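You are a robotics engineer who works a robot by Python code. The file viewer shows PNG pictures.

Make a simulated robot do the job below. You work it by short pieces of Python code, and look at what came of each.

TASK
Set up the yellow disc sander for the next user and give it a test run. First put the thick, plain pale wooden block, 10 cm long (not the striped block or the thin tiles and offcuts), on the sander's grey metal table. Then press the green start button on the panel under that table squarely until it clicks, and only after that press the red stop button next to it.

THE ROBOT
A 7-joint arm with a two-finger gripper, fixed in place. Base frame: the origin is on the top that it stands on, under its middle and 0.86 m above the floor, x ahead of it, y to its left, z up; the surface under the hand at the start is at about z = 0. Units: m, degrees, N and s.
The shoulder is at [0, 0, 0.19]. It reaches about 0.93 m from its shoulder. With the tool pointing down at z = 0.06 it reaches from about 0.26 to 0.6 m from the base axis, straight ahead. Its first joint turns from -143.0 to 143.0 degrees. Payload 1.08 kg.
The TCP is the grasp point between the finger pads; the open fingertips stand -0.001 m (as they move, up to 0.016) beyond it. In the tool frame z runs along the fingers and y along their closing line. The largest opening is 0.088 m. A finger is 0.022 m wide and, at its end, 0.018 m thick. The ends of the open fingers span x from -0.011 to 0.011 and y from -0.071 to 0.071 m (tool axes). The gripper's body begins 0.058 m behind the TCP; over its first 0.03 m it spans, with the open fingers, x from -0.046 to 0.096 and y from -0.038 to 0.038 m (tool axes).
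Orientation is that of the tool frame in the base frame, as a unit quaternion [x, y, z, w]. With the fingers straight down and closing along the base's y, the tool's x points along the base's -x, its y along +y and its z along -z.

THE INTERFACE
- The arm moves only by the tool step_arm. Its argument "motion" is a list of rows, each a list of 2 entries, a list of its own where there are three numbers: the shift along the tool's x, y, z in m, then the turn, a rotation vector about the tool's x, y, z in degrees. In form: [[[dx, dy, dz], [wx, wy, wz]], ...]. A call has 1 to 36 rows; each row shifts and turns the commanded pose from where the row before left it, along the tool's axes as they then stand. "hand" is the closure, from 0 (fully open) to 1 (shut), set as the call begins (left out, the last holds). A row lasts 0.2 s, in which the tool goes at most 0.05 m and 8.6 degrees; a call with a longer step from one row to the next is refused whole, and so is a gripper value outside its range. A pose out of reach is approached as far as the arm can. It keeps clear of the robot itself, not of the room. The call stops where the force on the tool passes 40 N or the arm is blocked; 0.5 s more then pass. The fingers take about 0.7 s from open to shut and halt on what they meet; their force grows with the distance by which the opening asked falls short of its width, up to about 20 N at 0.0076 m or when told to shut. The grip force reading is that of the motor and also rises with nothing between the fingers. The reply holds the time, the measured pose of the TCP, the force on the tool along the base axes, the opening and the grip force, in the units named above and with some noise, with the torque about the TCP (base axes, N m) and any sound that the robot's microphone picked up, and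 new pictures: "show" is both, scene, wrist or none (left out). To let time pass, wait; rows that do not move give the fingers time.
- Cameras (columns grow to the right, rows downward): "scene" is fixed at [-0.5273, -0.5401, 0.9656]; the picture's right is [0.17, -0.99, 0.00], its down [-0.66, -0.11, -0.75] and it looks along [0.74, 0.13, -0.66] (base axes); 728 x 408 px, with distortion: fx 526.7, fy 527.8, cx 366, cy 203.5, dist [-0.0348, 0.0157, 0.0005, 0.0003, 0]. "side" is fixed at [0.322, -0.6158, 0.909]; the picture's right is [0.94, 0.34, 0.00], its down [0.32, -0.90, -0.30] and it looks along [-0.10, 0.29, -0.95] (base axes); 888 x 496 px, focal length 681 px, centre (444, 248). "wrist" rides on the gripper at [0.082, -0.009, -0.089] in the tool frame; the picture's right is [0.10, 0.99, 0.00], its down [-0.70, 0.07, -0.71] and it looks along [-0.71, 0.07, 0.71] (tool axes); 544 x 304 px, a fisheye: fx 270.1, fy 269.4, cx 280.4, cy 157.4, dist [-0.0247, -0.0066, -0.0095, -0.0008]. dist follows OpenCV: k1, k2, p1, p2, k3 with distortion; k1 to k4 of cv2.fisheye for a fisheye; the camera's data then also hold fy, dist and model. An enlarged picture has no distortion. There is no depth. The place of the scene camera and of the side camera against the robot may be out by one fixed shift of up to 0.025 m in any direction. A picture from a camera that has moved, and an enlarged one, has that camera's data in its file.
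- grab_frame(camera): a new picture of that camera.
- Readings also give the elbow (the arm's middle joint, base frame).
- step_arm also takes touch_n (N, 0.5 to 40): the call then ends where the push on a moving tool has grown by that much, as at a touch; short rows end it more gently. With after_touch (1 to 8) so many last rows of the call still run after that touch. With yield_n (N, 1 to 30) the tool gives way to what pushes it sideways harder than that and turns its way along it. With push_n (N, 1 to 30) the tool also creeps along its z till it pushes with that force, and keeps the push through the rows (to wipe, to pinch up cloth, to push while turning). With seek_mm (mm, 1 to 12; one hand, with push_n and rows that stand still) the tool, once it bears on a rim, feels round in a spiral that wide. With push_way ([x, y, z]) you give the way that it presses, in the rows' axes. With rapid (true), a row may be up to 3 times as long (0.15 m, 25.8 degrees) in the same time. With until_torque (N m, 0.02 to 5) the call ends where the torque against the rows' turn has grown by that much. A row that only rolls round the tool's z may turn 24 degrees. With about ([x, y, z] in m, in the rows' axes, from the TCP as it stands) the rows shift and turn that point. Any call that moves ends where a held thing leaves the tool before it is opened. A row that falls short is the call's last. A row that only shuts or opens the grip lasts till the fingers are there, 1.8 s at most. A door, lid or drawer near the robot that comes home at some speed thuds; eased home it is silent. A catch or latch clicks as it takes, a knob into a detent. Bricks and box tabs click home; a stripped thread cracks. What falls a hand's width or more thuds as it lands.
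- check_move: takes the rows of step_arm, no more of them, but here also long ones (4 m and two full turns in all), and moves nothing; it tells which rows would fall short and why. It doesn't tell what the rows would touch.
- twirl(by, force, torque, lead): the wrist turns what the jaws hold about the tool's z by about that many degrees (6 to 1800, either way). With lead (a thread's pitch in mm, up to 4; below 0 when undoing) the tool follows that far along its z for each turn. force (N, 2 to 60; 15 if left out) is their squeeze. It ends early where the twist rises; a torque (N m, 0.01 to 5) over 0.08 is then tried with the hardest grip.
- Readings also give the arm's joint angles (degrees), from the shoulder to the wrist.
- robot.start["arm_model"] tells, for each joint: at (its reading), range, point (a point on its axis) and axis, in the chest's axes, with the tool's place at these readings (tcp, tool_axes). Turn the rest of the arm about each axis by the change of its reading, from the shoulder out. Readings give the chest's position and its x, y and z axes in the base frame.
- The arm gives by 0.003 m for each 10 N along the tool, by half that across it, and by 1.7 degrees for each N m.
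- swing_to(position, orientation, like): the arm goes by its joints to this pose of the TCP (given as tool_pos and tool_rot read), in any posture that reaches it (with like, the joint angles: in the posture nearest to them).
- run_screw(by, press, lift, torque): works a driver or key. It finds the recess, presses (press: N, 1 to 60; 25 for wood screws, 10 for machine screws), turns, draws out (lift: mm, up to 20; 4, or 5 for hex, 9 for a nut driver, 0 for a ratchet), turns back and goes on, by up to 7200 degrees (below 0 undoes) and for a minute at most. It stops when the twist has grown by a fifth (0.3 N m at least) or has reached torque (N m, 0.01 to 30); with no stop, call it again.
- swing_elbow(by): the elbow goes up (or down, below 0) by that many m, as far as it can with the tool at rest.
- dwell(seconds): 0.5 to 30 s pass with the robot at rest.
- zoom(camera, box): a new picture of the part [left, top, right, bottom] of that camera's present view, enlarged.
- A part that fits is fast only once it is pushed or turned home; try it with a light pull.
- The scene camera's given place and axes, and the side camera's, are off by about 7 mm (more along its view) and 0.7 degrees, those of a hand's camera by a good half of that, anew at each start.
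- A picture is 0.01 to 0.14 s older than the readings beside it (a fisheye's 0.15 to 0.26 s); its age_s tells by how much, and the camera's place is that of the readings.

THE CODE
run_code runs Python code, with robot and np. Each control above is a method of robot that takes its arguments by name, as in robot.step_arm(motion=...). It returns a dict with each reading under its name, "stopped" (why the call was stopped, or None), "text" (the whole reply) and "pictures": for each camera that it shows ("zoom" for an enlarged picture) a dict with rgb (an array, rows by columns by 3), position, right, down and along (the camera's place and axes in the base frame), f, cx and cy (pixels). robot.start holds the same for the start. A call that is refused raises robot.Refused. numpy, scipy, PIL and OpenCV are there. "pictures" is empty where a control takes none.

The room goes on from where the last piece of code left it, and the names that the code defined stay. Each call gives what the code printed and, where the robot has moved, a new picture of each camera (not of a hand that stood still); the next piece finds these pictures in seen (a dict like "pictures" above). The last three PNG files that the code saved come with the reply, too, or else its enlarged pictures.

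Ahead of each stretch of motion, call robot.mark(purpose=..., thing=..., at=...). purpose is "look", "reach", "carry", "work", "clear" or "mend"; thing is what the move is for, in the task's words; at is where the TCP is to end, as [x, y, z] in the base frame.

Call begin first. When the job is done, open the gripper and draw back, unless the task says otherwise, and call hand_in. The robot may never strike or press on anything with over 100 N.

Request:
begin()

```text
The code runs in /workdir/runs/start0.
time_s: 0.0
tool_pos: [0.2176, -0.3459, 0.3695]
tool_rot: [0.0, 1.0, 0.0, 0.0]
contact_force: [-0.1, 0.2, -0.8]
ft_torque: [0.02, -0.01, 0.02]
grip_width: 0.0881
grip_force: 0.1
joint angles: [58.0, 7.6, -0.1, 17.4, 0.2, 29.2, -58.0]
elbow: [0.1195, -0.1909, 0.6283]
chest position: [-0.0014, -0.0, 0.2747]
chest axes: [[1.0, 0.0004, 0.0], [-0.0004, 1.0, 0.0], [0.0, 0.0, 1.0]]
at 0 s; pictures: scene, wrist, side
```

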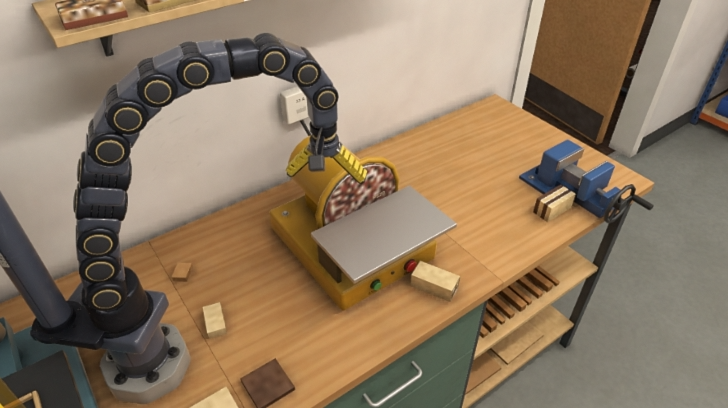

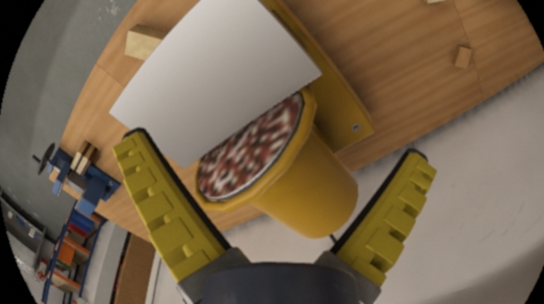

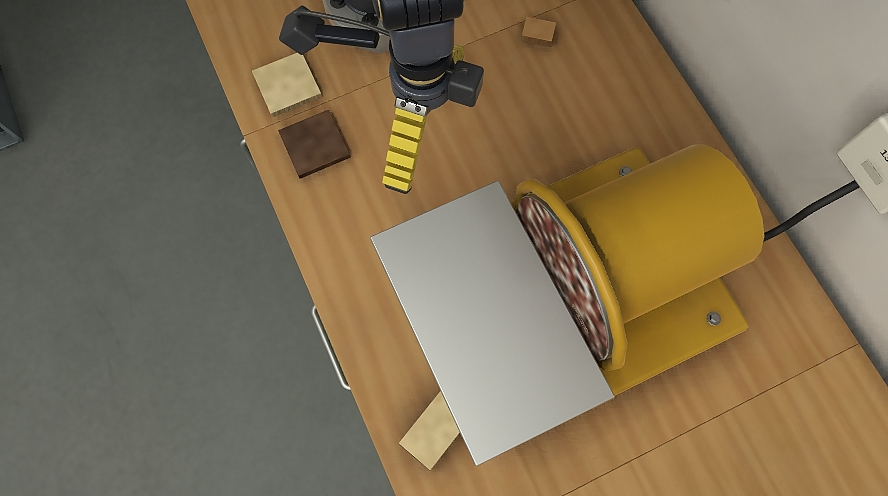

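```python
import json, cv2
from PIL import Image
print({k:v for k,v in robot.start.items() if k not in ('pictures',)})
for k,p in robot.start['pictures'].items():
    print(k,{a:b for a,b in p.items() if a!='rgb'})
z1=robot.zoom(camera='scene',box=[300,190,480,320])
z2=robot.zoom(camera='side',box=[360,340,520,490])
z3=robot.zoom(camera='scene',box=[140,230,330,408])
for i,z in enumerate([z1,z2,z3]):
    p=z['pictures']['zoom']; print({a:b for a,b in p.items() if a!='rgb'}, p['rgb'].shape)
    Image.fromarray(p['rgb']).save(f'z{i}.png')
```

```text
{'stopped': None, 'text': 'time_s: 0.0\ntool_pos: [0.2176, -0.3459, 0.3695]\ntool_rot: [0.0, 1.0, 0.0, 0.0]\ncontact_force: [-0.1, 0.2, -0.8]\nft_torque: [0.02, -0.01, 0.02]\ngrip_width: 0.0881\ngrip_force: 0.1\njoint angles: [58.0, 7.6, -0.1, 17.4, 0.2, 29.2, -58.0]\nelbow: [0.1195, -0.1909, 0.6283]\nchest position: [-0.0014, -0.0, 0.2747]\nchest axes: [[1.0, 0.0004, 0.0], [-0.0004, 1.0, 0.0], [0.0, 0.0, 1.0]]', 'time_s': 0.0, 'tool_pos': [0.2176, -0.3459, 0.3695], 'tool_rot': [0.0, 1.0, 0.0, 0.0], 'contact_force': [-0.1, 0.2, -0.8], 'ft_torque': [0.02, -0.01, 0.02], 'grip_width': 0.0881, 'grip_force': 0.1, 'joint angles': [58.0, 7.6, -0.1, 17.4, 0.2, 29.2, -58.0], 'elbow': [0.1195, -0.1909, 0.6283], 'chest position': [-0.0014, -0.0, 0.2747], 'chest axes': [[1.0, 0.0004, 0.0], [-0.0004, 1.0, 0.0], [0.0, 0.0, 1.0]], 'arm_model': {'at': [58.03, 7.58, -0.09, 17.42, 0.16, 29.21, -58.0], 'range': [[-141.0, 141.0], [-24.0, 37.0], [-36.0, 36.0], [-17.0, 37.0], [-164.0, 164.0], [-39.0, 39.0], [-172.0, 172.0]], 'point': [[0.0, 0.0, -0.085], [0.0117, -0.0187, 0.1097], [0.0347, -0.0554, 0.2131], [0.1195, -0.1902, 0.3523], [0.1492, -0.2377, 0.3499], [0.2174, -0.3468, 0.2694], [0.2174, -0.3467, 0.2094]], 'axis': [[0.0, 0.0, -1.0], [2.545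, 1.5883, 0.0], [0.9767, -1.5649, -0.7727], [3.3909, 2.1218, -0.0113], [0.5299, -0.847, -0.0418], [2.5433, 1.5911, -0.0001], [-0.0004, 0.0005, -1.0]], 'slides': [False, False, False, False, False, False, False], 'tcp': [0.2174, -0.3467, 0.0945], 'tool_axes': [[-1.0, -0.0005, 0.0004], [-0.0005, 1.0, 0.0005], [-0.0004, 0.0005, -1.0]]}}
scene {'position': array([-0.5273, -0.5401,  0.9656]), 'right': array([ 0.1695, -0.9855,  0.    ]), 'down': array([-0.6551, -0.1127, -0.7471]), 'along': array([ 0.7363,  0.1266, -0.6647]), 'f': 526.7, 'cx': 366.0, 'cy': 203.5, 'fy': 527.8, 'dist': array([-0.0348,  0.0157,  0.0005,  0.0003,  0.    ]), 'model': 'radial', 'age_s': 0.08}
wrist {'position': array([ 0.1358, -0.355 ,  0.4584]), 'right': array([-1.059e-01,  9.944e-01,  9.000e-04]), 'down': array([0.7012, 0.074 , 0.7091]), 'along': array([ 0.7051,  0.0757, -0.7051]), 'f': 270.1, 'cx': 280.4, 'cy': 157.4, 'fy': 269.4, 'dist': array([-0.0247, -0.0066, -0.0095, -0.0008]), 'model': 'fisheye', 'age_s': 0.196}
side {'position': array([ 0.322 , -0.6158,  0.909 ]), 'right': array([0.9415, 0.337 , 0.    ]), 'down': array([ 0.3212, -0.8972, -0.3032]), 'along': array([-0.1022,  0.2855, -0.9529]), 'f': 681.4, 'cx': 444.0, 'cy': 248.0, 'age_s': 0.067}
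{'position': array([-0.5273, -0.5401,  0.9656]), 'right': array([ 0.1695, -0.9855,  0.    ]), 'down': array([-0.6551, -0.1127, -0.7471]), 'along': array([ 0.7363,  0.1266, -0.6647]), 'f': 1655.0, 'cx': 288.2, 'cy': 42.4, 'age_s': 0.08} (409, 728, 3)
{'position': array([ 0.322 , -0.6158,  0.909 ]), 'right': array([0.9415, 0.337 , 0.    ]), 'down': array([ 0.3212, -0.8972, -0.3032]), 'along': array([-0.1022,  0.2855, -0.9529]), 'f': 2253.1, 'cx': 457.2, 'cy': -304.2, 'age_s': 0.067} (496, 888, 3)
{'position': array([-0.5273, -0.5401,  0.9656]), 'right': array([ 0.1695, -0.9855,  0.    ]), 'down': array([-0.6551, -0.1127, -0.7471]), 'along': array([ 0.7363,  0.1266, -0.6647]), 'f': 1198.7, 'cx': 664.7, 'cy': -60.3, 'age_s': 0.08} (409, 728, 3)
at 0 s; pictures: z0.png, z1.png, z2.png
```

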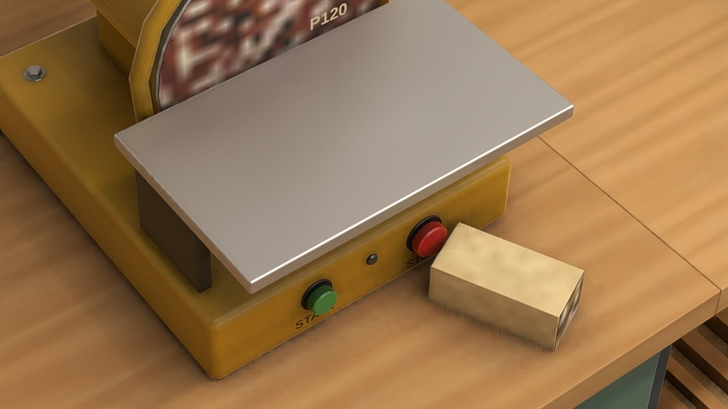

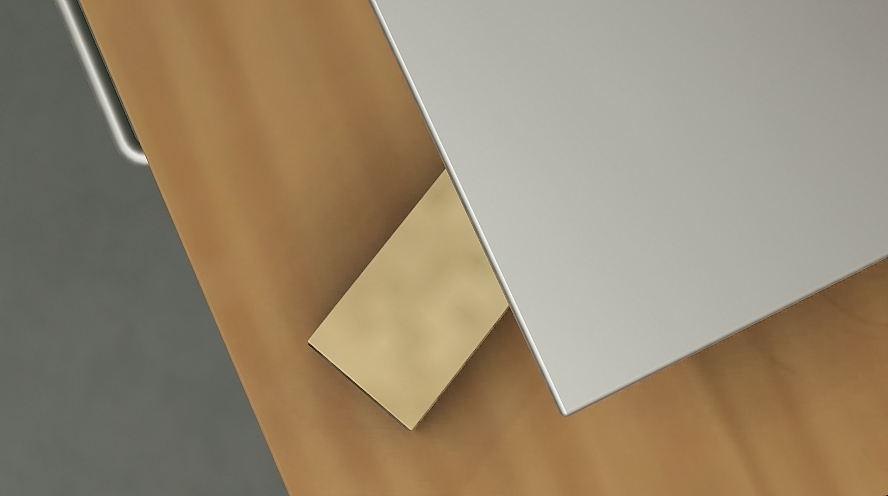

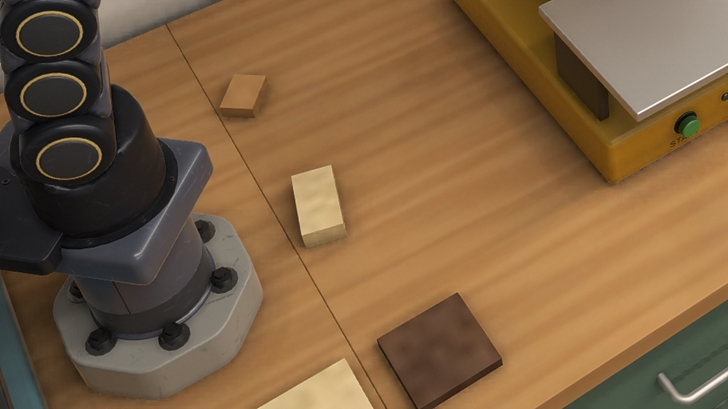

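```python
def ray(p,u,v):
    m=p.get('model')
    fy=p.get('fy',p['f'])
    K=np.array([[p['f'],0,p['cx']],[0,fy,p['cy']],[0,0,1]],float)
    pt=np.array([[[u,v]]],float)
    if m=='fisheye': x,y=cv2.fisheye.undistortPoints(pt,K,np.array(p['dist'],float))[0,0]
    elif m=='radial': x,y=cv2.undistortPoints(pt,K,np.array(p['dist'],float))[0,0]
    else: x,y=(u-p['cx'])/p['f'],(v-p['cy'])/fy
    d=x*np.array(p['right'])+y*np.array(p['down'])+np.array(p['along'])
    return np.array(p['position'],float),d/np.linalg.norm(d)
def onz(p,u,v,z):
    o,d=ray(p,u,v); return o+d*(z-o[2])/d[2]
def tri(rs):
    A=np.zeros((3,3));b=np.zeros(3)
    for o,d in rs:
        M=np.eye(3)-np.outer(d,d);A+=M;b+=M@o
    X=np.linalg.solve(A,b)
    return X,[float(np.linalg.norm(np.cross(X-o,d))) for o,d in rs]
def proj(p,X):
    X=np.atleast_2d(np.array(X,float))-np.array(p['position'])
    c=np.stack([X@p['right'],X@p['down'],X@p['along']],1)
    fy=p.get('fy',p['f'])
    K=np.array([[p['f'],0,p['cx']],[0,fy,p['cy']],[0,0,1]],float)
    m=p.get('model')
    if m=='fisheye': return cv2.fisheye.projectPoints(c[None],np.zeros(3),np.zeros(3),K,np.array(p['dist'],float))[0][0]
    d=np.array(p['dist'],float) if m=='radial' else np.zeros(5)
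    return cv2.projectPoints(c,np.zeros(3),np.zeros(3),K,d)[0][:,0]
np.set_printoptions(precision=4,suppress=True)
S0=robot.start['pictures']
Z1,Z2,Z3=[z['pictures']['zoom'] for z in (z1,z2,z3)]
Z4=robot.zoom(camera='side',box=[340,160,660,480])['pictures']['zoom']
Z5=robot.zoom(camera='wrist',box=[90,0,340,180])['pictures']['zoom']
Z6=robot.zoom(camera='scene',box=[355,240,475,308])['pictures']['zoom']
for i,p in enumerate([Z4,Z5,Z6]):
    print({a:b for a,b in p.items() if a!='rgb'}, p['rgb'].shape)
    Image.fromarray(p['rgb']).save(f'y{i}.png')
```

```text
{'position': array([ 0.322 , -0.6158,  0.909 ]), 'right': array([0.9415, 0.337 , 0.    ]), 'down': array([ 0.3212, -0.8972, -0.3032]), 'along': array([-0.1022,  0.2855, -0.9529]), 'f': 1056.1, 'cx': 357.2, 'cy': 136.4, 'age_s': 0.067} (496, 888, 3)
{'position': array([ 0.1358, -0.355 ,  0.4584]), 'right': array([-0.1059,  0.9944,  0.0009]), 'down': array([0.7012, 0.074 , 0.7091]), 'along': array([ 0.7051,  0.0757, -0.7051]), 'f': 408.3, 'cx': 438.3, 'cy': 432.3, 'age_s': 0.196} (544, 544, 3)
{'position': array([-0.5273, -0.5401,  0.9656]), 'right': array([ 0.1695, -0.9855,  0.    ]), 'down': array([-0.6551, -0.1127, -0.7471]), 'along': array([ 0.7363,  0.1266, -0.6647]), 'f': 3159.9, 'cx': 69.3, 'cy': -218.5, 'age_s': 0.08} (409, 728, 3)
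at 0 s; pictures: y0.png, y1.png, y2.png
```

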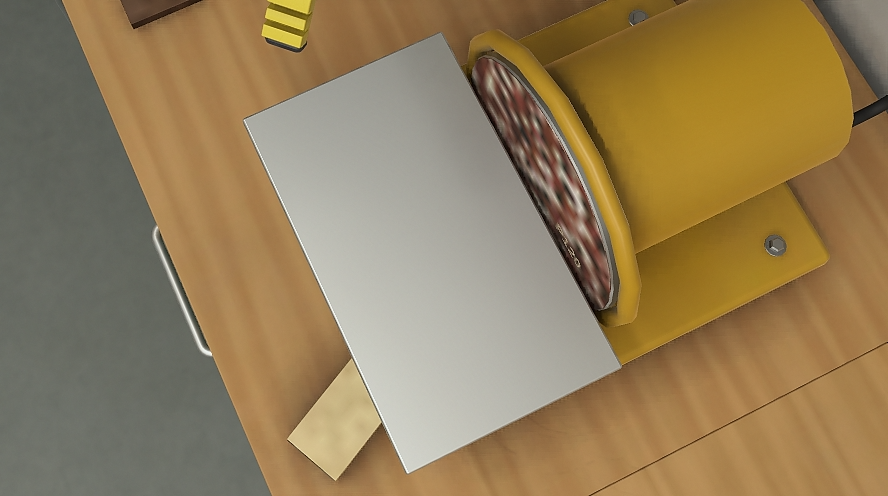

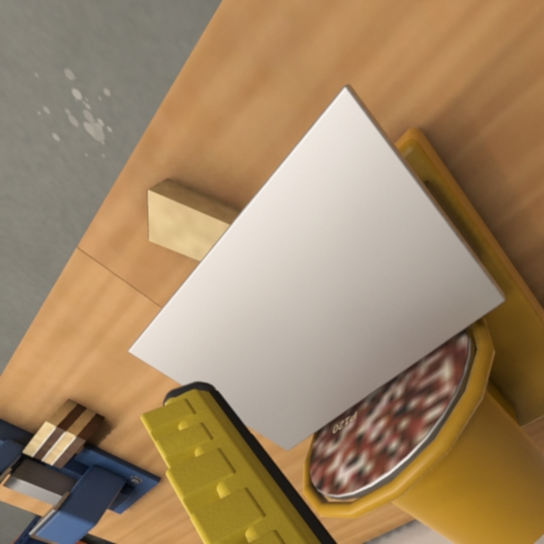

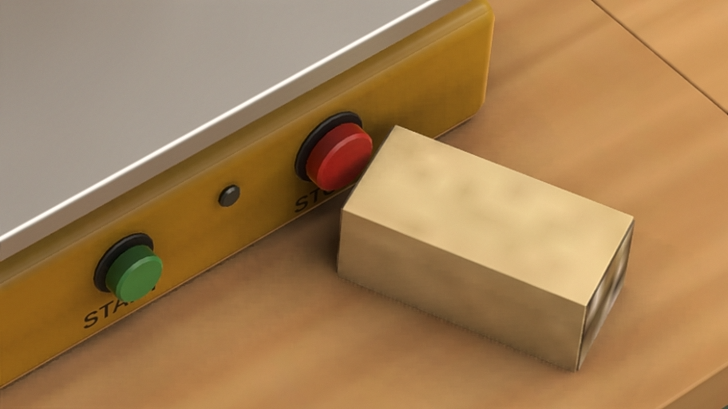

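```python
pts={
'T_fl':[(Z1,250,283),(Z4,244.5,119.5),(Z5,346,86)],
'T_fr':[(Z1,573,105),(Z4,407.5,472.5),(Z5,129.5,351)],
'T_bl':[(Z1,115,135),(Z4,441,33),(Z5,503,299)],
'T_br':[(S0['scene'],410,187),(Z4,621,367),(Z5,287,450)],
'B_a':[(Z6,586,305),(Z2,308.5,342.5),(Z5,148,190)],
'B_b':[(Z6,633.5,217),(Z2,411,429),(Z5,149,240)],
}
for k,v in pts.items():
    rs=[ray(*a) for a in v]
    print(k,tri(rs),'\n   sc+side',tri(rs[:2])[0],'sc+wr',tri([rs[0],rs[2]])[0],'side+wr',tri(rs[1:])[0])
for z in (0.035,0.04,0.045):
    c=[onz(Z6,*uv,z) for uv in [(586,305),(633.5,217),(396,126),(343,208)]]
    print(z,np.array(c),[np.linalg.norm(c[i]-c[i-1]) for i in range(4)])
print(onz(Z6,578,371,0),onz(Z6,337,275,0))
print('base',onz(Z1,215,381,0),onz(Z1,506,216,0))
```

```text
T_fl (array([ 0.1589, -0.4021,  0.1406]), [0.006618983801865094, 0.005259653383621951, 0.010383270807363449]) 
   sc+side [ 0.1533 -0.3997  0.1389] sc+wr [ 0.1667 -0.4021  0.1281] side+wr [ 0.1624 -0.4056  0.1635]
T_fr (array([ 0.357 , -0.6004,  0.1504]), [0.00980794203824233, 0.004599280885834288, 0.010808807650188684]) 
   sc+side [ 0.3552 -0.6002  0.1396] sc+wr [ 0.3596 -0.5989  0.149 ] side+wr [ 0.3581 -0.6008  0.1612]
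T_bl (array([ 0.2779, -0.2823,  0.1421]), [0.008535230452058585, 0.004952149891684397, 0.012169444561009664]) 
   sc+side [ 0.2728 -0.2792  0.136 ] sc+wr [ 0.3137 -0.2692  0.0946] side+wr [ 0.2757 -0.2932  0.1707]
T_br (array([ 0.4738, -0.4829,  0.148 ]), [0.012466401609265092, 0.003094496774978736, 0.012180887615904388]) 
   sc+side [ 0.4778 -0.4802  0.1288] sc+wr [ 0.4645 -0.4799  0.1562] side+wr [ 0.4731 -0.485   0.1619]
B_a (array([ 0.2646, -0.6089,  0.0251]), [0.00918629513957048, 0.00443419443540249, 0.011246584404710897]) 
   sc+side [ 0.2604 -0.6075  0.0177] sc+wr [ 0.2705 -0.61    0.0183] side+wr [ 0.2663 -0.6081  0.0413]
B_b (array([ 0.311 , -0.6247,  0.0264]), [0.009512706409758095, 0.004009506201191194, 0.011095020491698984]) 
   sc+side [ 0.3079 -0.6237  0.0173] sc+wr [ 0.3163 -0.6255  0.0209] side+wr [ 0.3121 -0.6239  0.0418]
0.035 [[ 0.2463 -0.6029  0.035 ]
 [ 0.2925 -0.6188  0.035 ]
 [ 0.3238 -0.5246  0.035 ]
 [ 0.2781 -0.5085  0.035 ]] [np.float64(0.09965289711937607), np.float64(0.048819422222446805), np.float64(0.09922028870758308), np.float64(0.04844526585510909)]
0.04 [[ 0.2422 -0.6026  0.04  ]
 [ 0.2881 -0.6183  0.04  ]
 [ 0.3192 -0.5247  0.04  ]
 [ 0.2738 -0.5086  0.04  ]] [np.float64(0.0991174742893773), np.float64(0.04855712143681155), np.float64(0.09868719022967855), np.float64(0.04818497536588105)]
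0.045 [[ 0.238  -0.6022  0.045 ]
 [ 0.2837 -0.6179  0.045 ]
 [ 0.3146 -0.5248  0.045 ]
 [ 0.2695 -0.5088  0.045 ]] [np.float64(0.0985820514593784), np.float64(0.0482948206511762), np.float64(0.09815409175177406), np.float64(0.047924684876653086)]
[ 0.2429 -0.6038  0.    ] [ 0.2739 -0.5086  0.    ]
base [ 0.1752 -0.3663  0.    ] [ 0.3692 -0.5595  0.    ]
at 0 s; pictures: none, as the robot has not moved
```

```python
Z7=robot.zoom(camera='scene',box=[270,120,390,200])['pictures']['zoom']
Z8=robot.zoom(camera='side',box=[340,40,520,210])['pictures']['zoom']
Z9=robot.zoom(camera='scene',box=[80,310,210,408])['pictures']['zoom']
for i,p in enumerate([Z7,Z8,Z9]):
    print({a:b for a,b in p.items() if a in('f','cx','cy')}, p['rgb'].shape)
    Image.fromarray(p['rgb']).save(f'x{i}.png')
tcp=np.array(robot.start['tool_pos'])
for p in (Z7,Z8,S0['wrist']):
    print(proj(p,[tcp+[0,y,0] for y in (-0.071,-0.044,0,0.044,0.071)]))
print(proj(Z9,[[0,0,0],[0,0,0.03]]))
```

```text
{'f': 2688.6, 'cx': 548.1, 'cy': 426.2} (409, 728, 3)
{'f': 1988.0, 'cx': 484.8, 'cy': 606.9} (496, 888, 3)
{'f': 2156.2, 'cx': 1277.6, 'cy': -436.8} (409, 728, 3)
[[561.6703 267.9508]
 [487.3889 260.0229]
 [367.4602 247.2231]
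 [248.902  234.5697]
 [176.8189 226.8764]]
[[377.9271 441.4116]
 [410.023  361.8492]
 [460.5657 236.5591]
 [509.0416 116.3925]
 [537.8189  45.0567]]
[[134.4334 136.1478]
 [185.3581 139.3704]
 [281.0833 146.2626]
 [372.0752 153.7653]
 [417.4865 157.8755]]
[[408.2372 181.7108]
 [392.1633 148.338 ]]
at 0 s; pictures: x0.png, x1.png, x2.png
```

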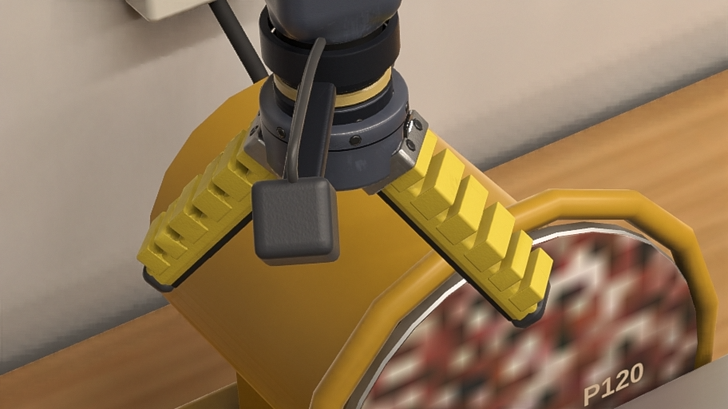

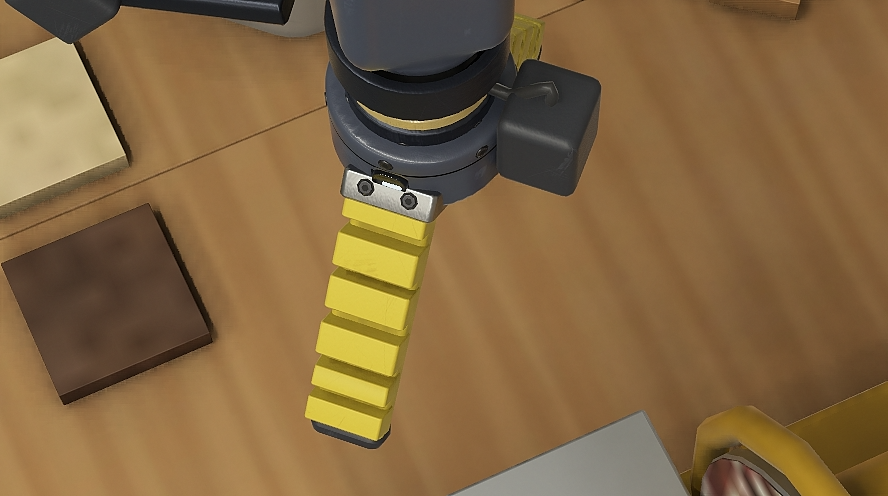

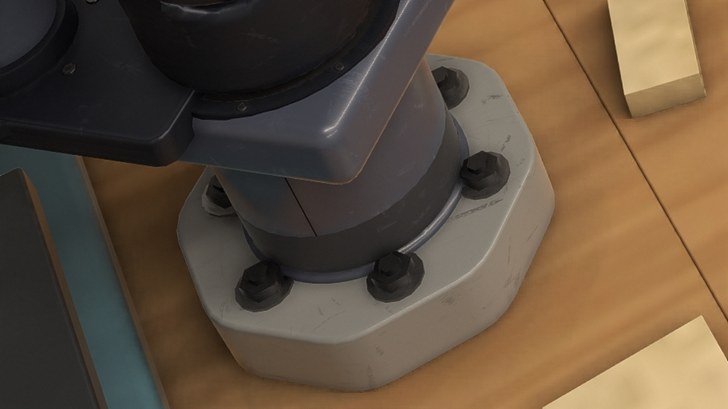

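```python
from scipy.spatial.transform import Rotation as Rot, Slerp
cur={'p':np.array(robot.start['tool_pos']),'R':Rot.from_quat(robot.start['tool_rot'])}
def az(a): return np.array([np.cos(np.radians(a)),np.sin(np.radians(a)),0])
UP=np.array([0,0,1.])
def frame(z,x):
    z=np.array(z,float);z/=np.linalg.norm(z);x=np.array(x,float);x=x-z*(x@z);x/=np.linalg.norm(x)
    return Rot.from_matrix(np.stack([x,np.cross(z,x),z],1))
def tilt(a,t,roll=0):
    # tool z leans t deg from straight down toward azimuth a; roll 0: camera on the upper side
    t=np.radians(t);z=az(a)*np.sin(t)-UP*np.cos(t);x=az(a)*np.cos(t)+UP*np.sin(t)
    return frame(z,x)*Rot.from_rotvec([0,0,np.radians(roll)])
def row(p0,R0,p1,R1):
    return [R0.inv().apply(np.array(p1)-p0).tolist(),np.degrees((R0.inv()*R1).as_rotvec()).tolist()]
def chk(*poses):
    rows=[];p,R=cur['p'],cur['R']
    for p1,R1 in poses:
        rows.append(row(p,R,p1,R1));p,R=np.array(p1),R1
    return robot.check_move(motion=rows)
r=chk(([0.295,-0.585,0.025],tilt(71.5,0,180)));print(r)
for t,roll in [(0,0),(20,180),(30,180),(50,0)]:
    print(t,roll,chk(([0.295,-0.585,0.025],tilt(71.5,t,roll)))['text'])
for P in ([0.235,-0.45,0.04],[0.30,-0.515,0.04]):
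  for t,roll in [(80,0),(80,90),(80,-90),(65,0),(65,90),(65,-90)]:
    print(P,t,roll,chk((P,tilt(45,t,roll)))['text'])
```

```text
{'stopped': None, 'text': "would fall short: row 1 (row 1: the arm can't take that pose from this posture; short by 0.084 m and 14.0 degrees; no clear posture reaches the last pose from here; it does with the tool turned by [-10.0, -28.0, 0.0] degrees about the base axes)", 'would fall short': "row 1 (row 1: the arm can't take that pose from this posture; short by 0.084 m and 14.0 degrees; no clear posture reaches the last pose from here; it does with the tool turned by [-10.0, -28.0, 0.0] degrees about the base axes)", 'pictures': {}}
0 0 would fall short: row 1 (row 1: the arm can't take that pose from this posture; short by 0.084 m and 22.0 degrees; no clear posture reaches the last pose from here; it does with the tool turned by [-10.0, -28.0, 0.0] degrees about the base axes)
20 180 would fall short: row 1 (row 1: joint 6 at its end (1 is at the shoulder); short by 0.135 m and 23.0 degrees; no clear posture reaches the last pose from here; it does with the tool turned by [-26.0, -12.0, -7.0] degrees about the base axes)
30 180 would fall short: row 1 (row 1: joint 6 at its end (1 is at the shoulder); short by 0.155 m and 28.0 degrees; no clear posture reaches the last pose from here)
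50 0 would fall short: row 1 (row 1: joint 6 at its end (1 is at the shoulder); short by 0.274 m and 74.0 degrees; no clear posture reaches the last pose from here)
[0.235, -0.45, 0.04] 80 0 would fall short: row 1 (row 1: joint 6 at its end (1 is at the shoulder); short by 0.237 m and 100.0 degrees; no clear posture reaches the last pose from here; it does with the tool turned by [-4.0, -4.0, -30.0] degrees about the base axes)
[0.235, -0.45, 0.04] 80 90 would fall short: row 1 (row 1: joint 3, 7 at its end (1 is at the shoulder); short by 0.148 m and 62.0 degrees; no clear posture reaches the last pose from here; it does with the tool turned by [-4.0, -4.0, -30.0] degrees about the base axes)
[0.235, -0.45, 0.04] 80 -90 would fall short: row 1 (row 1: joint 6 at its end (1 is at the shoulder); short by 0.088 m and 22.0 degrees; no clear posture reaches the last pose from here; it does with the tool turned by [-21.0, 21.0, 0.0] degrees about the base axes)
[0.235, -0.45, 0.04] 65 0 would fall short: row 1 (row 1: joint 6 at its end (1 is at the shoulder); short by 0.184 m and 76.0 degrees; no clear posture reaches the last pose from here; it does with the tool turned by [-4.0, -4.0, -14.0] degrees about the base axes)
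[0.235, -0.45, 0.04] 65 90 would fall short: row 1 (row 1: joint 3, 7 at its end (1 is at the shoulder); short by 0.138 m and 56.0 degrees; no clear posture reaches the last pose from here; it does with the tool turned by [-4.0, -4.0, -14.0] degrees about the base axes)
[0.235, -0.45, 0.04] 65 -90 would fall short: row 1 (row 1: joint 6 at its end (1 is at the shoulder); short by 0.036 m and 8.0 degrees; no clear posture reaches the last pose from here; it does with the tool turned by [-11.0, 11.0, 0.0] degrees about the base axes)
[0.3, -0.515, 0.04] 80 0 would fall short: row 1 (row 1: joint 6 at its end (1 is at the shoulder); short by 0.285 m and 110.0 degrees; no clear posture reaches the last pose from here)
[0.3, -0.515, 0.04] 80 90 would fall short: row 1 (row 1: joint 2, 7 at its end (1 is at the shoulder); short by 0.085 m and 33.0 degrees; no clear posture reaches the last pose from here)
[0.3, -0.515, 0.04] 80 -90 would fall short: row 1 (row 1: joint 6 at its end (1 is at the shoulder); short by 0.174 m and 41.0 degrees; no clear posture reaches the last pose from here)
[0.3, -0.515, 0.04] 65 0 would fall short: row 1 (row 1: joint 6 at its end (1 is at the shoulder); short by 0.257 m and 96.0 degrees; no clear posture reaches the last pose from here; it does with the tool turned by [-21.0, 9.0, -19.0] degrees about the base axes)
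[0.3, -0.515, 0.04] 65 90 would fall short: row 1 (row 1: joint 2, 7 at its end (1 is at the shoulder); short by 0.074 m and 28.0 degrees; no clear posture reaches the last pose from here; it does with the tool turned by [-21.0, 9.0, -19.0] degrees about the base axes)
[0.3, -0.515, 0.04] 65 -90 would fall short: row 1 (row 1: joint 6 at its end (1 is at the shoulder); short by 0.137 m and 28.0 degrees; no clear posture reaches the last pose from here; it does with the tool turned by [-21.0, 9.0, -19.0] degrees about the base axes)
at 0 s; pictures: scene, wrist, side
```

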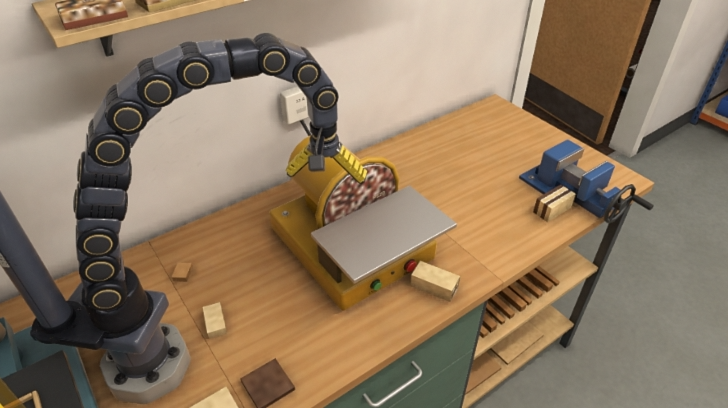

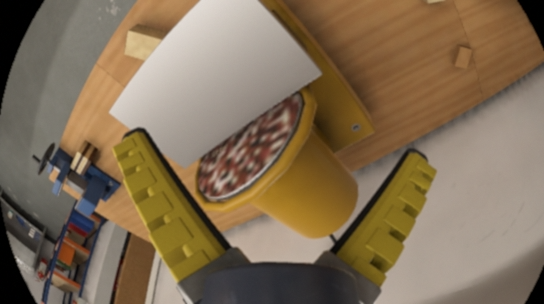

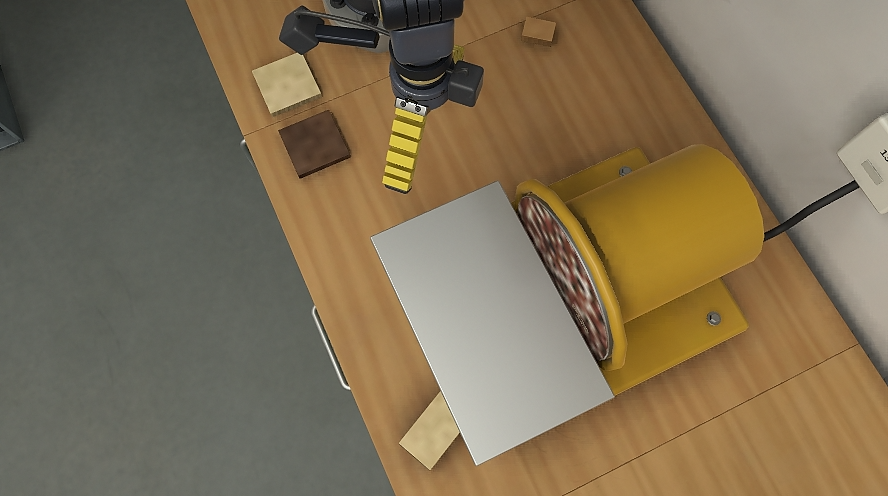

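```python
from scipy.optimize import least_squares, minimize
LIM=np.array(robot.start['arm_model']['range'],float)
def _R(ax,a):
    c,s=np.cos(a),np.sin(a)
    if ax=='x': return np.array([[1,0,0],[0,c,-s],[0,s,c]])
    if ax=='y': return np.array([[c,0,s],[0,1,0],[-s,0,c]])
    return np.array([[c,-s,0],[s,c,0],[0,0,1]])
CH=[('z',0,-1,0)]+[('y',1,1,.056)]*3+[('x',2,1,.056)]*2+[('y',3,1,.056)]*4+[('z',4,1,.054),('y',5,1,.056),('y',5,1,.056),('y',5,1,.06),('z',6,1,.115)]
def fk(q,full=False):
    q=np.radians(q);p=np.array([0.,0,0.2747]);R=np.eye(3);P=[];A=[]
    for ax,i,s,L in CH:
        P.append(p);A.append(s*R[:,'xyz'.index(ax)])
        R=R@_R(ax,s*q[i]);p=p+R[:,2]*L
    if full:
        J=np.zeros((6,7))
        for (ax,i,s,L),pp,a in zip(CH,P,A):
            J[:3,i]+=np.cross(a,p-pp);J[3:,i]+=a
        return p,R,np.array(P),J
    return p,R
q0=np.array(robot.start['arm_model']['at'])
print(fk(q0))
W1=robot.zoom(camera='wrist',box=[90,100,250,290])['pictures']['zoom']
W2=robot.zoom(camera='wrist',box=[320,0,500,180])['pictures']['zoom']
Z10=robot.zoom(camera='side',box=[500,0,780,200])['pictures']['zoom']
for i,p in enumerate([W1,W2,Z10]):
    print({a:b for a,b in p.items() if a in('f','cx','cy')}, p['rgb'].shape)
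    Image.fromarray(p['rgb']).save(f'w{i}.png')
```

```text
(array([ 0.2174, -0.3467,  0.3686]), array([[-1.    , -0.0006, -0.0006],
       [-0.0006,  1.    ,  0.0007],
       [ 0.0006,  0.0007, -1.    ]]))
{'f': 561.6, 'cx': 585.0, 'cy': 151.2} (544, 544, 3)
{'f': 425.3, 'cx': -63.2, 'cy': 465.7} (544, 544, 3)
{'f': 1689.8, 'cx': -42.1, 'cy': 615.0} (496, 888, 3)
at 0 s; pictures: w0.png, w1.png, w2.png
```

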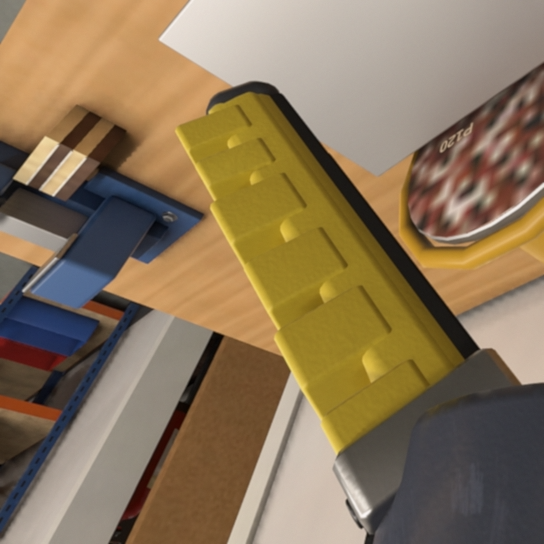

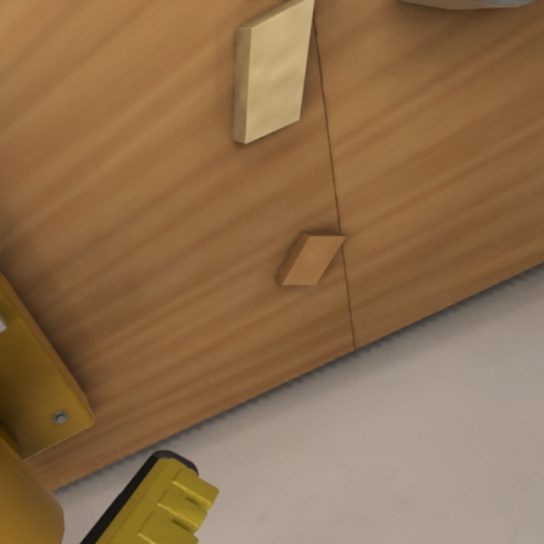

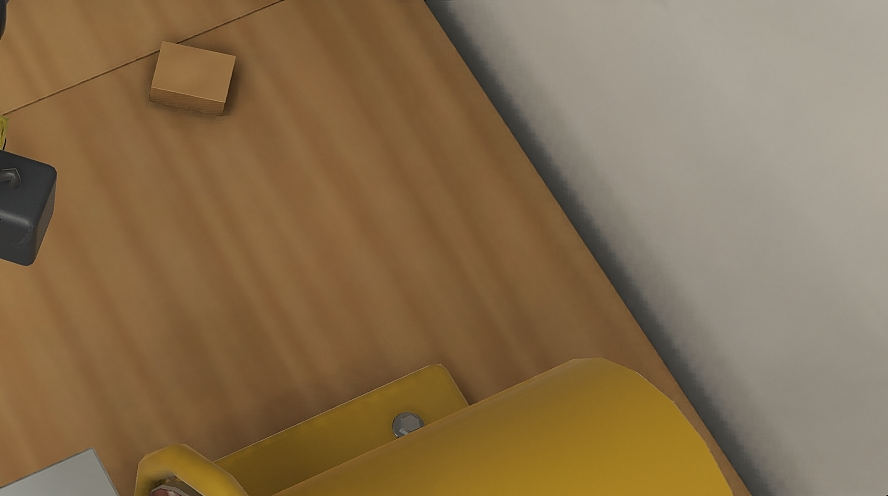

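```python
A1=robot.zoom(camera='scene',box=[200,25,400,190])['pictures']['zoom']
A2=robot.zoom(camera='scene',box=[60,40,260,180])['pictures']['zoom']
A3=robot.zoom(camera='side',box=[260,0,520,140])['pictures']['zoom']
for i,p in enumerate([A1,A2,A3]):
    print({a:b for a,b in p.items() if a in('f','cx','cy')}, p['rgb'].shape)
    Image.fromarray(p['rgb']).save(f'a{i}.png')
```

```text
{'f': 1296.9, 'cx': 527.9, 'cy': 441.9} (409, 728, 3)
{'f': 1516.7, 'cx': 963.3, 'cy': 476.2} (409, 728, 3)
{'f': 2327.2, 'cx': 628.4, 'cy': 847.0} (496, 888, 3)
at 0 s; pictures: a0.png, a1.png, a2.png
```

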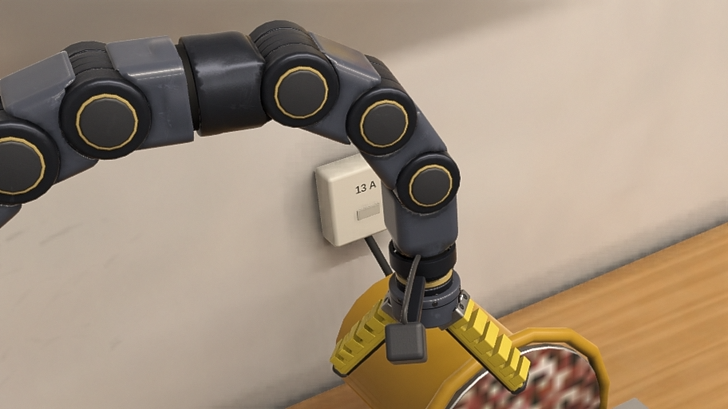

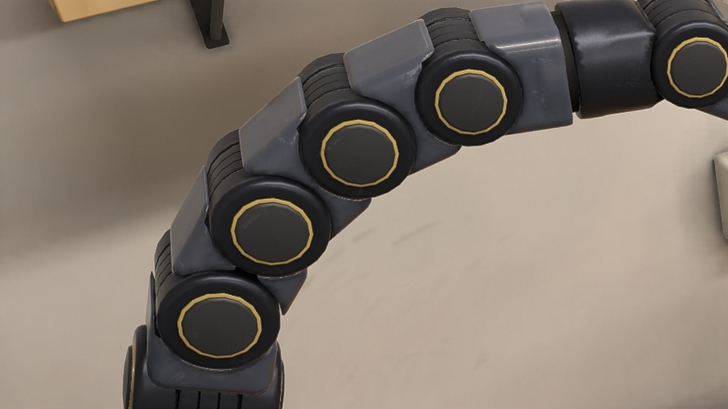

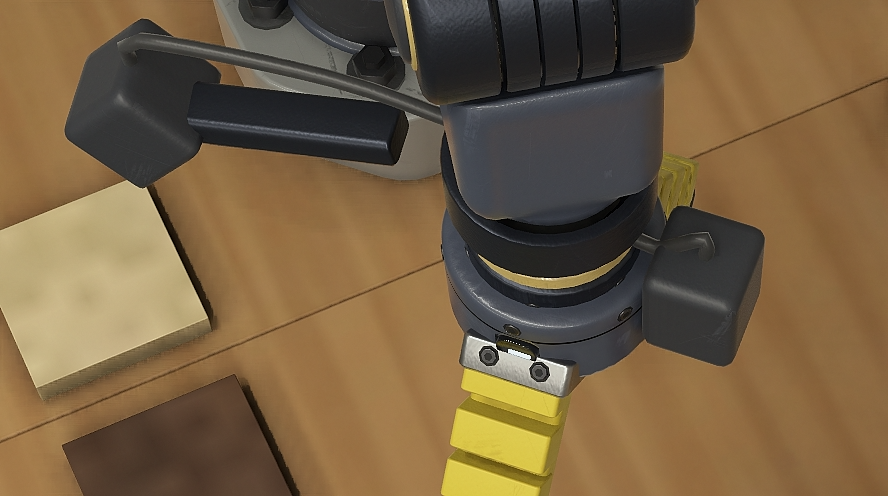

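```python
def camname(p):
    pos=np.array(p['position'])
    if np.linalg.norm(pos-S0['scene']['position'])<1e-3: return 'scene'
    if np.linalg.norm(pos-S0['side']['position'])<1e-3: return 'side'
    return 'wrist'
def corr(p,V=None):
    V=V or SOL
    n=camname(p);c=V['c_'+n];q=dict(p)
    M=np.stack([p['right'],p['down'],p['along']],1)
    q['position']=np.array(p['position'])+(M@c[:3] if n=='wrist' else c[:3]+V['shift'])
    M2=M@Rot.from_rotvec(c[3:]).as_matrix()
    q['right'],q['down'],q['along']=M2.T
    return q
_,R00,P00,_=fk(q0,True);P00=P00+[0,0,0.001]
lat=-np.array([np.sin(np.radians(58.03)),np.cos(np.radians(58.03)),0])
V0={'shift':np.zeros(3),'c_scene':np.zeros(6),'c_side':np.zeros(6),'c_wrist':np.zeros(6),
 'tab':np.array([.315,-.44,.15,45,.17,.28]),'blk':np.array([.3,-.565,.04,71.5,.1,.048]),'ring':np.array([.036,.034,.033,.031,.03,.029,.028,.027,.026,.025]),
 'fin':np.array([.011,.071,-.01]),'scr':np.array([.006,.04,-.07]),'bolt':np.array([.06,.05,0]),'z0':np.zeros(1)}
def rect(v,i,j,z=None): return np.array([v[0],v[1],v[2] if z is None else z])+az(v[3])*i*v[4]/2+az(v[3]+90)*j*v[5]/2
OBS=[]
def ob(fn,*views,s=1.5):
    for p,u,v in views: OBS.append((fn,p,u,v,s))
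ob(lambda V:rect(V['tab'],-1,1),*pts['T_fl']);ob(lambda V:rect(V['tab'],-1,-1),*pts['T_fr'])
ob(lambda V:rect(V['tab'],1,1),*pts['T_bl']);ob(lambda V:rect(V['tab'],1,-1),*pts['T_br'])
ob(lambda V:rect(V['blk'],-1,1),*pts['B_a']);ob(lambda V:rect(V['blk'],-1,-1),*pts['B_b'])
ob(lambda V:rect(V['blk'],1,-1),(Z6,396,126));ob(lambda V:rect(V['blk'],1,1),(Z6,343,208))
ob(lambda V:rect(V['blk'],-1,1,V['z0'][0]),(Z6,578,371));ob(lambda V:rect(V['blk'],1,1,V['z0'][0]),(Z6,337,275))
for k,(h,view) in enumerate([(1,(Z3,68.5,158)),(2,(Z3,52,96)),(3,(Z3,48,33)),(6,(A2,219.5,326)),(7,(A2,272,231.5)),(8,(A2,359,153.5)),(9,(A2,471,102)),(11,(A1,300.5,92)),(12,(A1,384,123.5)),(13,(A1,431,186))]):
    ob(lambda V,k=k,h=h:P00[h]+lat*V['ring'][k],view,s=2)
tool0=lambda x:tcp+np.array([-x[0],x[1],-x[2]])
ob(lambda V:tool0(V['fin']*[1,-1,1]),(Z8,305,414),(W1,175,129),(Z7,543,296),s=3)
ob(lambda V:tool0(V['fin']*[-1,-1,1]),(Z8,381,430),(Z7,553,261),s=3)
ob(lambda V:tool0(V['fin']*[1,1,1]),(W2,219,490),(Z7,137,257),s=3)
ob(lambda V:tool0(V['scr']*[1,-1,1]),(A3,488,356),s=2);ob(lambda V:tool0(V['scr']*[-1,-1,1]),(A3,539,372),(Z7,417,125),s=2)
ob(lambda V:tool0(V['scr']*[1,-1,1]),(Z7,411,144),s=2)
for k,uv in enumerate([(447,76),(483,163),(393,264),(261,274)]):
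    ob(lambda V,k=k:az(V['bolt'][2]*100-30-60*k)*V['bolt'][0]+UP*V['bolt'][1],(Z9,*uv),s=4)
def free(name,*views,z=None,s=1.5):
    V0[name]=tri([ray(*a) for a in views])[0]
    if z is None: ob(lambda V:V[name],*views,s=s)
    else:
        V0[name]=V0[name][:2]; ob(lambda V:np.r_[V[name],V[z][0]],*views,s=s)
V0['zo']=np.array([.015]);V0['zd']=np.array([.015]);V0['zp']=np.array([.02])
free('o1',(Z3,234,74.5),(Z10,236,56),(W2,315,284),z='zo');free('o2',(Z3,265.5,75),(Z10,225,101),(W2,281,284),z='zo')
free('o3',(Z3,252,109),(Z10,151,87),(W2,309,234),z='zo');free('o4',(Z3,220,108),(Z10,162,42),(W2,346,236),z='zo')
free('sb',(Z1,35,72),(Z10,407,424),(W2,60,418))
free('s1',(Z3,166,24),(W2,355,349),z='z0');free('s2',(Z1,720,291),(Z5,78,247),z='z0')
free('d1',(Z3,458,292),(Z8,210,332),z='zd');free('d2',(Z3,502,359),(Z8,62,392),z='zd');free('d3',(Z3,377,340),(Z8,148,204),z='zd')
free('pt',(Z9,702,316),(A3,208,319))
free('p1',(Z3,291,175),(W2,299,120),z='zp');free('p2',(Z3,331,165),(W2,245,143),z='zp');free('p3',(Z3,345,224),(W2,251,28),z='zp')
def pin(p,X):
    if p.get('model'): return proj(p,X)[0]
    d=X-p['position'];w=d@p['along'];return np.array([p['cx']+p['f']*(d@p['right'])/w,p['cy']+p['f']*(d@p['down'])/w])
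def solve(show=True):
    global SOL
    keys=list(V0);sz=np.cumsum([0]+[len(V0[k]) for k in keys])
    un=lambda x:{k:x[sz[i]:sz[i+1]] for i,k in enumerate(keys)}
    def res(x):
        V=un(x);cache={};r=[]
        for fn,p,u,v,s in OBS:
            if id(p) not in cache: cache[id(p)]=corr(p,V)
            r+=list((pin(cache[id(p)],fn(V))-[u,v])/s)
        r+=list(V['shift']/.015)
        for n,a,b in (('scene',.007,.6),('side',.007,.6),('wrist',.003,.35)):
            r+=list(V['c_'+n][:3]/a)+list(np.degrees(V['c_'+n][3:])/b)
        r+=list((V['ring']-[.036,.034,.033,.031,.03,.029,.028,.027,.026,.025])/.005)+[V['z0'][0]/.001,(V['fin'][0]-.011)/.001,(V['fin'][1]-.071)/.002]
        return np.array(r)
    o=least_squares(res,np.concatenate([V0[k] for k in keys]).astype(float),loss='soft_l1',x_scale='jac')
    SOL=un(o.x);sd=un(np.sqrt(np.diag(np.linalg.pinv(o.jac.T@o.jac))))
    for k in keys: V0[k]=SOL[k].copy()
    if show:
        for k in keys: print(k,SOL[k],'+-',sd[k])
        print(np.round(o.fun[:2*len(OBS)],1).tolist())
solve()
```

```text
shift [ 0.0131  0.0035 -0.0023] +- [0.0065 0.0053 0.0053]
c_scene [ 0.0066 -0.0016  0.002   0.0048  0.0047  0.0082] +- [0.0065 0.0053 0.0052 0.0034 0.003  0.0027]
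c_side [-0.0028  0.0025 -0.0026  0.0019 -0.0049 -0.0001] +- [0.0063 0.0052 0.0052 0.0027 0.0043 0.0037]
c_wrist [ 0.0011 -0.0016 -0.0015  0.0009  0.0004  0.0019] +- [0.0007 0.001  0.001  0.0037 0.0032 0.003 ]
tab [ 0.3204 -0.4423  0.1587 45.024   0.1639  0.2775] +- [0.0013 0.001  0.0013 0.2372 0.0008 0.001 ]
blk [ 0.3074 -0.5656  0.0393 70.845   0.0999  0.0486] +- [0.0018 0.0012 0.0012 0.3797 0.0006 0.0006]
ring [0.0448 0.0369 0.0339 0.0313 0.0297 0.0288 0.0278 0.0254 0.0259 0.0257] +- [0.0027 0.0025 0.0024 0.0022 0.0023 0.0024 0.0024 0.0025 0.0024 0.0023]
fin [ 0.0109  0.0719 -0.0171] +- [0.0006 0.0006 0.001 ]
scr [ 0.006   0.0273 -0.0723] +- [0.0003 0.0007 0.0011]
bolt [0.0609 0.0566 0.1382] +- [0.0012 0.003  0.0129]
z0 [-0.0001] +- [0.0009]
zo [0.014] +- [0.0025]
zd [0.0111] +- [0.0022]
zp [0.0215] +- [0.0023]
o1 [0.2709 0.0564] +- [0.0024 0.0021]
o2 [0.2744 0.0226] +- [0.0024 0.0021]
o3 [0.2281 0.0172] +- [0.0023 0.002 ]
o4 [0.2247 0.0512] +- [0.0023 0.0021]
sb [ 0.429  -0.1767  0.0687] +- [0.0021 0.0017 0.0025]
s1 [0.3423 0.1741] +- [0.0031 0.003 ]
s2 [ 0.3458 -0.7258] +- [0.0025 0.0018]
d1 [ 0.0557 -0.2539] +- [0.0018 0.0016]
d2 [-0.0006 -0.3085] +- [0.0018 0.0017]
d3 [-0.0009 -0.1984] +- [0.0018 0.0017]
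pt [-0.0222 -0.1767  0.0112] +- [0.0018 0.0016 0.0024]
p1 [ 0.1487 -0.0592] +- [0.002  0.0019]
p2 [ 0.1671 -0.0932] +- [0.002  0.0018]
p3 [ 0.1041 -0.1304] +- [0.0018 0.0018]
[0.3, 0.1, -0.2, -0.1, 0.2, 0.7, 0.1, 0.3, 0.2, 0.1, -0.4, -0.1, 0.3, 0.4, -0.1, -0.4, 0.6, 0.1, -0.2, -1.0, -0.2, -0.2, 0.0, 0.0, 0.8, 0.0, 0.3, -0.3, -0.2, -0.0, 0.3, 0.1, -0.1, 0.1, 0.1, 0.1, -0.7, -0.3, 0.2, 0.3, -1.1, 0.2, 0.5, -0.2, 0.5, -0.4, 1.0, -0.2, 0.9, -0.1, -0.0, -0.0, -0.3, 0.1, -0.1, 0.0, -0.5, 0.2, 0.2, 0.0, 0.0, -0.0, 0.0, -0.1, 0.1, -0.3, 0.0, -0.4, -0.6, 0.1, -1.2, 2.4, -0.6, -1.0, -0.1, 0.2, 0.0, -0.2, 0.3, -0.2, -0.0, -0.1, 0.6, -0.2, 0.0, 0.5, -1.6, 0.1, -0.4, 0.0, -0.1, 0.5, -0.6, 0.4, 0.2, -0.1, -0.0, -0.1, 0.0, -0.0, 0.1, 0.4, 0.3, 0.6, 0.9, 0.0, 0.2, 0.1, -0.2, 0.1, 0.5, 0.7, 0.0, -0.2, 0.1, -0.4, -0.6, -0.5, -0.1, -0.2, -0.1, 0.3, 0.4, -0.0, 0.0, 0.1, 0.0, 0.0, -0.2, -0.6, -0.3, -0.5, -0.4, 0.3, 0.1, 0.3, -1.6, -0.7, -0.3, 0.5, 0.2, -0.1, -0.0, -0.2, 0.3, 0.2, 0.1, -0.3, -0.2, 0.2, -0.1, 0.1, -0.0, -0.1, -0.0, -0.1, -0.6, -0.7, -0.5, -0.4]
at 0 s; pictures: none, as the robot has not moved
```

```python
U,Wv=az(45),az(135)
def uw(X): X=np.array(X);return np.stack([X@U,X@Wv,X[...,2]],-1)
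def xyz(u,w,z): return U*u+Wv*w+UP*z
def onplane(p,u,v,n,d):
    o,r=ray(p,u,v);return o+r*(d-o@n)/(r@n)
c1,c6=corr(Z1),corr(Z6)
print('table',uw([rect(SOL['tab'],i,j) for i in(-1,1) for j in (-1,1)]))
print('block',uw([rect(SOL['blk'],i,j) for i in(-1,1) for j in (-1,1)]))
print('base',uw([onz(c1,215,381,0),onz(c6,0,388,0),onz(c6,200,274,0),onz(c6,300,215,0),onz(c6,470,119,0)]))
print('bench edge',uw([onz(c1,720,291,0),onz(c1,520,408,0),onz(corr(Z2),288,495,0),onz(corr(Z2),78,0,0)]))
B1=robot.zoom(camera='scene',box=[362,255,426,297])['pictures']['zoom']
Image.fromarray(B1['rgb']).save('b1.png');print({a:b for a,b in B1.items() if a in('f','cx','cy')})
# gripper shape in tool coords
def intool(X): d=X-tcp;return np.array([-d[0],d[1],-d[2]])
c7,c8,cA3,cW1=corr(Z7),corr(Z8),corr(A3),corr(W1)
for nm,uv in [('pad tip',(272,85)),('tip',(240,84)),('tip out',(210,100)),('pad root',(478,350)),('y root out',(335,455)),('y root in',(462,358)),('y tip in',(254,92))]:
    print(nm,intool(onplane(cW1,*uv,np.array([1.,0,0]),tcp[0]-.011)))
for nm,uv in [('tip',(524,327)),('pad root',(383,192)),('tipout',(541,316))]:
    print(nm,intool(onplane(c7,*uv,np.array([1.,0,0]),tcp[0]-.011)))
for uv in [(730,364),(728,305),(645,280),(645,338)]:
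    print('box',intool(onplane(cA3,*uv,np.array([0,1.,0]),tcp[1]-.015)))
for uv in [(66,132),(143,187),(200,150),(140,20),(90,60)]:
    print('cam',intool(onplane(cA3,*uv,np.array([0,1.,0]),tcp[1]-.021)))
```

```text
table [[-0.1681 -0.6781  0.1587]
 [-0.1682 -0.4006  0.1587]
 [-0.0042 -0.678   0.1587]
 [-0.0043 -0.4005  0.1587]]
block [[-0.2169 -0.661   0.0393]
 [-0.2381 -0.6172  0.0393]
 [-0.127  -0.6174  0.0393]
 [-0.1482 -0.5737  0.0393]]
base [[-0.1157 -0.4027  0.    ]
 [-0.1159 -0.4347  0.    ]
 [-0.1163 -0.5301  0.    ]
 [-0.1157 -0.5809  0.    ]
 [-0.1164 -0.6702  0.    ]]
bench edge [[-0.2695 -0.7572  0.    ]
 [-0.2612 -0.5639  0.    ]
 [-0.2699 -0.6624  0.    ]
 [-0.2703 -0.4537  0.    ]]
{'f': 5124.1, 'cx': 91.5, 'cy': -500.1}
pad tip [ 0.011  -0.0606 -0.0038]
tip [ 0.011  -0.0663 -0.0043]
tip out [ 0.011  -0.0695 -0.0094]
pad root [ 0.011  -0.0149 -0.0546]
y root out [ 0.011  -0.0295 -0.0679]
y root in [ 0.011  -0.0168 -0.0558]
y tip in [ 0.011  -0.063  -0.0063]
tip [ 0.011  -0.0658 -0.0028]
pad root [ 0.011  -0.018  -0.0555]
tipout [ 0.011  -0.0718 -0.0085]
box [-0.0466 -0.015  -0.0795]
box [-0.0452 -0.015  -0.1034]
box [-0.0267 -0.015  -0.103 ]
box [-0.0267 -0.015  -0.0791]
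cam [ 0.1051 -0.021  -0.0999]
cam [ 0.0898 -0.021  -0.0868]
cam [ 0.0715 -0.021  -0.1097]
cam [ 0.0763 -0.021  -0.1505]
cam [ 0.0918 -0.021  -0.1309]
at 0 s; pictures: b1.png
```

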